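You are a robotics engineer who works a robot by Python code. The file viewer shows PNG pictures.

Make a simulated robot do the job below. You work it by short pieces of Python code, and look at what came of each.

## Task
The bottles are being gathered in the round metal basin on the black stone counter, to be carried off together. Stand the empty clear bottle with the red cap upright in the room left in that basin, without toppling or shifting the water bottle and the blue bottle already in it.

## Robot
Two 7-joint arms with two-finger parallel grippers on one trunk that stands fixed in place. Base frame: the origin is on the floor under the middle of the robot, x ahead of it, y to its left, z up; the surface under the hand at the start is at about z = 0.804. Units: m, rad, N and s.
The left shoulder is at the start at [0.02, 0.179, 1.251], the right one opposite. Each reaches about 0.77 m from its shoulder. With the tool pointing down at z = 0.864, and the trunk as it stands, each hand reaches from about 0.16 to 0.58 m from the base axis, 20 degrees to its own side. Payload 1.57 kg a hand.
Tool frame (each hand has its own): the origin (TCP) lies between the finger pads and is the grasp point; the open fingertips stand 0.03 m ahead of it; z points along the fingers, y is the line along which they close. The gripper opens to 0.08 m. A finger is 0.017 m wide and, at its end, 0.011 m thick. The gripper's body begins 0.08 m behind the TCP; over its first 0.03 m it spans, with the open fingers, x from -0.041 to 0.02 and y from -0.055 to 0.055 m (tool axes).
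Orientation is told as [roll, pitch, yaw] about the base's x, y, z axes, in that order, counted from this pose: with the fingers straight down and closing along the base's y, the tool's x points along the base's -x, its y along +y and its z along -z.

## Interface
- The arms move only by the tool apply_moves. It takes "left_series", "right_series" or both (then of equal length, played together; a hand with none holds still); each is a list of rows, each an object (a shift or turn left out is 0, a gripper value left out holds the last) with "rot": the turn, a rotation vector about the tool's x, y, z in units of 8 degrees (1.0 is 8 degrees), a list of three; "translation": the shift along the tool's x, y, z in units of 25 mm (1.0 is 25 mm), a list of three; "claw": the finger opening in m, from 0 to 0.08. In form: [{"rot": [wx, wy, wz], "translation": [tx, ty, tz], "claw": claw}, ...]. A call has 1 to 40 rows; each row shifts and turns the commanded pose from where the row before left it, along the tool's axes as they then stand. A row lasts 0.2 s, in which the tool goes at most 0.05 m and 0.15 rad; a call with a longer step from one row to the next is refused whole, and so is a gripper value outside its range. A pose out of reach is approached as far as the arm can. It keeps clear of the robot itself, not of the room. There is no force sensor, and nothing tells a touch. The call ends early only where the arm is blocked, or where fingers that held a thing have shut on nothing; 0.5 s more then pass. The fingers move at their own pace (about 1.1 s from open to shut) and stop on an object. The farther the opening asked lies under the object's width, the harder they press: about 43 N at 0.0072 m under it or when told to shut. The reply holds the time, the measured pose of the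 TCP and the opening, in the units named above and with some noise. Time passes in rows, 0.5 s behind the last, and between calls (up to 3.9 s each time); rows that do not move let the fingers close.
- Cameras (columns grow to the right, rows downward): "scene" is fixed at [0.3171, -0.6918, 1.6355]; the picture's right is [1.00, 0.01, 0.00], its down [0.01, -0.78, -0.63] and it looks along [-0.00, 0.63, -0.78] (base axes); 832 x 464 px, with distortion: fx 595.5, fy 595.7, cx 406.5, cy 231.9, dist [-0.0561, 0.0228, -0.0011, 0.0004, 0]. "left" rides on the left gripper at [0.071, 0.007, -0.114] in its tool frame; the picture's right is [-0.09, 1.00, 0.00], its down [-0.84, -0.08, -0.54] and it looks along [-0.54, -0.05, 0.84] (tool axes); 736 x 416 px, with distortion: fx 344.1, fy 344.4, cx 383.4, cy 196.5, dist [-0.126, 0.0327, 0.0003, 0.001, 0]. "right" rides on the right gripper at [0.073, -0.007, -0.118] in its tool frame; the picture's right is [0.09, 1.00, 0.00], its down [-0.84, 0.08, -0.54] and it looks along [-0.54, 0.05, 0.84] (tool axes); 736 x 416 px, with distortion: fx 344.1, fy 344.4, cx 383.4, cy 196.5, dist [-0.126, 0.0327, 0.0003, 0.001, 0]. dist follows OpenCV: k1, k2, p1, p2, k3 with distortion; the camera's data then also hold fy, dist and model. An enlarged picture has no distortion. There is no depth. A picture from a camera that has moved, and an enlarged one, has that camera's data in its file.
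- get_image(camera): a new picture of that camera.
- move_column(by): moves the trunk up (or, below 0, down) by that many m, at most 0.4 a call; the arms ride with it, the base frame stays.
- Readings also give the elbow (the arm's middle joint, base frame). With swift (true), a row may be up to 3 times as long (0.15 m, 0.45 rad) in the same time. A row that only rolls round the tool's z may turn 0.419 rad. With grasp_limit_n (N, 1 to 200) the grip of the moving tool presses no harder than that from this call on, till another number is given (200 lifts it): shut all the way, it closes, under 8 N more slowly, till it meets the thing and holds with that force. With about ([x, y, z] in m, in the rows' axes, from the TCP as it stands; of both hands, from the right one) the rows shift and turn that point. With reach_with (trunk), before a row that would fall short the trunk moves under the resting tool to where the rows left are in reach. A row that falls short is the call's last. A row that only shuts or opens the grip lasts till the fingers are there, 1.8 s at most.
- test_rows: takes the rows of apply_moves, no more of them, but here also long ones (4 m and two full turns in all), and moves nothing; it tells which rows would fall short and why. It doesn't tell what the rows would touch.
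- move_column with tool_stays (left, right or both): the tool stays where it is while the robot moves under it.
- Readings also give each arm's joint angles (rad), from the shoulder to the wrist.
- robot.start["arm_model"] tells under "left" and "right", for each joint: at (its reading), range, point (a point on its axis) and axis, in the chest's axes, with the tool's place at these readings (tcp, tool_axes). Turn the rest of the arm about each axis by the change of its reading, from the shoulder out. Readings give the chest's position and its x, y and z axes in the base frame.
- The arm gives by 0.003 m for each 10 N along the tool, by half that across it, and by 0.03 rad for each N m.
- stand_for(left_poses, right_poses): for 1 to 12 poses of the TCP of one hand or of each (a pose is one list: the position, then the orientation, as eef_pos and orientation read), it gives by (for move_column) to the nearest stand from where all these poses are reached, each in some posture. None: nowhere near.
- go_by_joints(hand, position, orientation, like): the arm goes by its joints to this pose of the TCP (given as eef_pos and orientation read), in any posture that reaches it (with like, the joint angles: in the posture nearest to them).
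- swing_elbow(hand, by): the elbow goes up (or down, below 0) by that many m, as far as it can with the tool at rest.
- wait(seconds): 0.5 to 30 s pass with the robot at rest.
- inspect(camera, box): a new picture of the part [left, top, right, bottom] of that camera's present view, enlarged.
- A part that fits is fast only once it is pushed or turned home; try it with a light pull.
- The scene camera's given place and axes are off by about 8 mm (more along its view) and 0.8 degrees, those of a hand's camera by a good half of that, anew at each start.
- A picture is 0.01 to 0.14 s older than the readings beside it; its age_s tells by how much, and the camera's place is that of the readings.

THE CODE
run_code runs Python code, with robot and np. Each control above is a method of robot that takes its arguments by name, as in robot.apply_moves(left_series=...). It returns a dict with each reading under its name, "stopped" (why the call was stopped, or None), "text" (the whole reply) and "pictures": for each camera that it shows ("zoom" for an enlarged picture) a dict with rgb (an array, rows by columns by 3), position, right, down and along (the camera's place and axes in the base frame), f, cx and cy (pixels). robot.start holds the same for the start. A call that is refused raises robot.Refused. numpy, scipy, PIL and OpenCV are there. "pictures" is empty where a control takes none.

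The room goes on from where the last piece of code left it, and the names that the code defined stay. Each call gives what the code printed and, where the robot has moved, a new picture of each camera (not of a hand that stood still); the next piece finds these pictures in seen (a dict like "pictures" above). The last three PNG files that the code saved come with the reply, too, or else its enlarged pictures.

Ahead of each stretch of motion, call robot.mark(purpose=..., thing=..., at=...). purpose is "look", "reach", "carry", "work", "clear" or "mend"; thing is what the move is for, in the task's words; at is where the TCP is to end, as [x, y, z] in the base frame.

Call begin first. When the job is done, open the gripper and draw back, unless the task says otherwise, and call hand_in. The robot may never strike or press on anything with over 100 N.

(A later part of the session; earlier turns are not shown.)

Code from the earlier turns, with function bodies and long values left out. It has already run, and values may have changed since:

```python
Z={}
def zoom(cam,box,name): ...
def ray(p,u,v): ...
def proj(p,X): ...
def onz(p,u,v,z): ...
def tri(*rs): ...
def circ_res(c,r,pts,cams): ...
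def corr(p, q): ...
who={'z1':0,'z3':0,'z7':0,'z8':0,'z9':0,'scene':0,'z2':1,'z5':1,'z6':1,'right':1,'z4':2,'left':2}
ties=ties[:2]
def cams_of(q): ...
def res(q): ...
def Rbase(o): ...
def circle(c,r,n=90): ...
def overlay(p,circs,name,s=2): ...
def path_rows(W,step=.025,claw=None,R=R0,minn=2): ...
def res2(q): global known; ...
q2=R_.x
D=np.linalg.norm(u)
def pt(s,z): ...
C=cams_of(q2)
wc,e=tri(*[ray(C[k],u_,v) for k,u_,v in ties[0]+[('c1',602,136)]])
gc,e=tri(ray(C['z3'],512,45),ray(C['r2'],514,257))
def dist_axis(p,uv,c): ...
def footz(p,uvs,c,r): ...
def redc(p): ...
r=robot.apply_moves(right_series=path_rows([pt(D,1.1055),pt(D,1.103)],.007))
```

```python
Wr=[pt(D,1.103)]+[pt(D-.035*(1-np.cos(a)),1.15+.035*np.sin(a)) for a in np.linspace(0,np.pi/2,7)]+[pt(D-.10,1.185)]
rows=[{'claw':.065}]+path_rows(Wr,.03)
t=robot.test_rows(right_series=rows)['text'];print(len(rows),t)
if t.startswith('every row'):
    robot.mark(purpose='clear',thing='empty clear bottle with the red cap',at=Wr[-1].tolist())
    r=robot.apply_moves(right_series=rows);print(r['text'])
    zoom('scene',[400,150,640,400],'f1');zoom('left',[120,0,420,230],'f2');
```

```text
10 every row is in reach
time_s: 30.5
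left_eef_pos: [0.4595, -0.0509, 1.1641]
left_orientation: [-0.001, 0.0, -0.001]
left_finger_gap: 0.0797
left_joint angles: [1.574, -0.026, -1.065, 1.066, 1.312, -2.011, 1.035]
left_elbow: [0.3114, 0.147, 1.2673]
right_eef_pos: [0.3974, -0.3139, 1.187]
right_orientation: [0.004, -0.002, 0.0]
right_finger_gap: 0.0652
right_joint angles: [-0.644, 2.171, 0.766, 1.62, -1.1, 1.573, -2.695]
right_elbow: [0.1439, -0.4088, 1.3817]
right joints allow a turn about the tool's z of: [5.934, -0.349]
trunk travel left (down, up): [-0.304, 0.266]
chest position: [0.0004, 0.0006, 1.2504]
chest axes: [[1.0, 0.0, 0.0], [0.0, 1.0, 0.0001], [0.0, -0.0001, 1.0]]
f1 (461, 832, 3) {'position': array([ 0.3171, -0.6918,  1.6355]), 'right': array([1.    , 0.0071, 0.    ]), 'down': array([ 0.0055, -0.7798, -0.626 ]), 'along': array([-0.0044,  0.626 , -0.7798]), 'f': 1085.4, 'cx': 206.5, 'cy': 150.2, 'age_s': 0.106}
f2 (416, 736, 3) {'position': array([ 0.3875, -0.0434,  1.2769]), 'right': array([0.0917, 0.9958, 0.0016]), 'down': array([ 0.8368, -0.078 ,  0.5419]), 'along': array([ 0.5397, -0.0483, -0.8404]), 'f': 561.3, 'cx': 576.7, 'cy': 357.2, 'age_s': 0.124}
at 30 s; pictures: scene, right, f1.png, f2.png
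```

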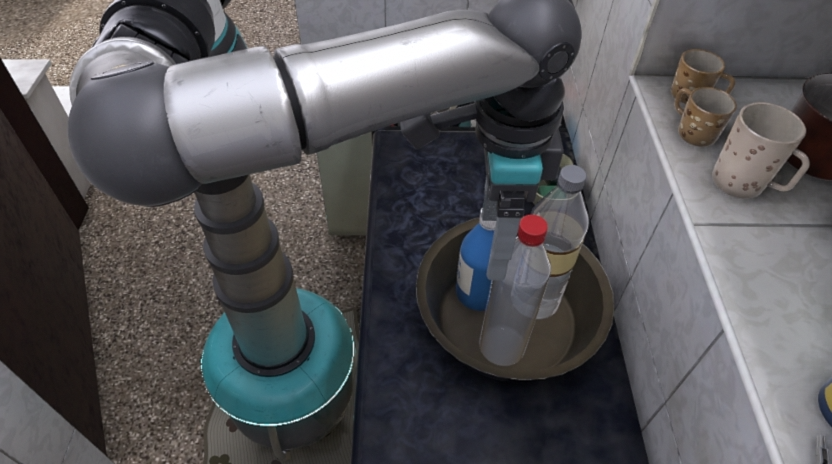

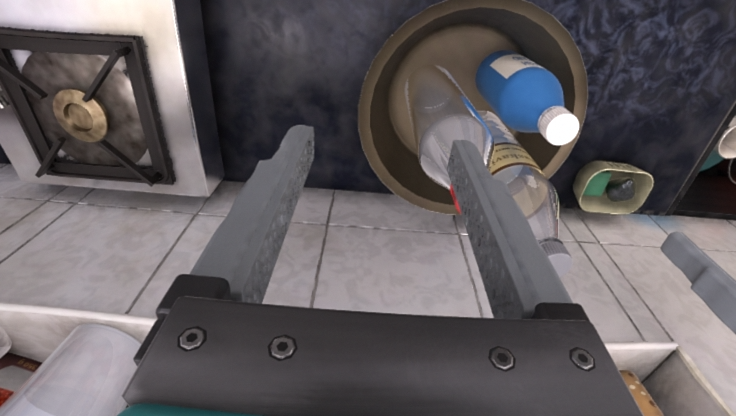

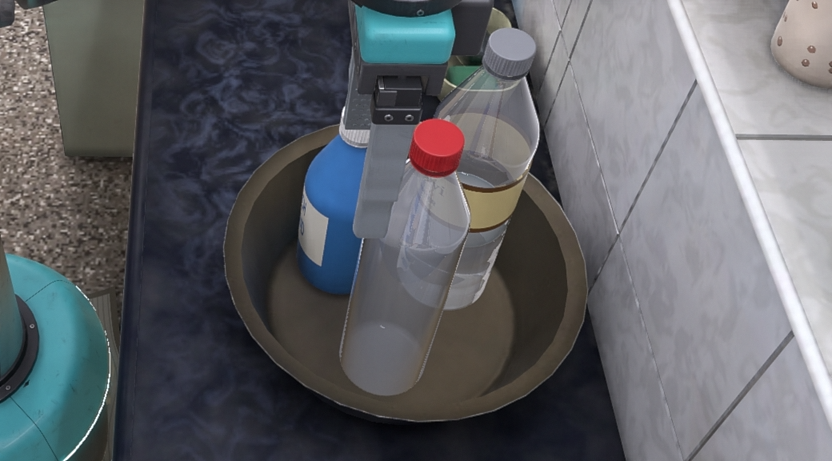

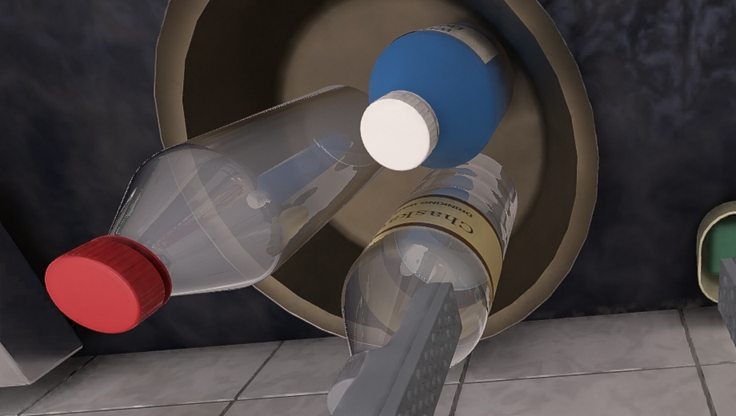

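Request:
hand_in()

```text
Handed in.
```

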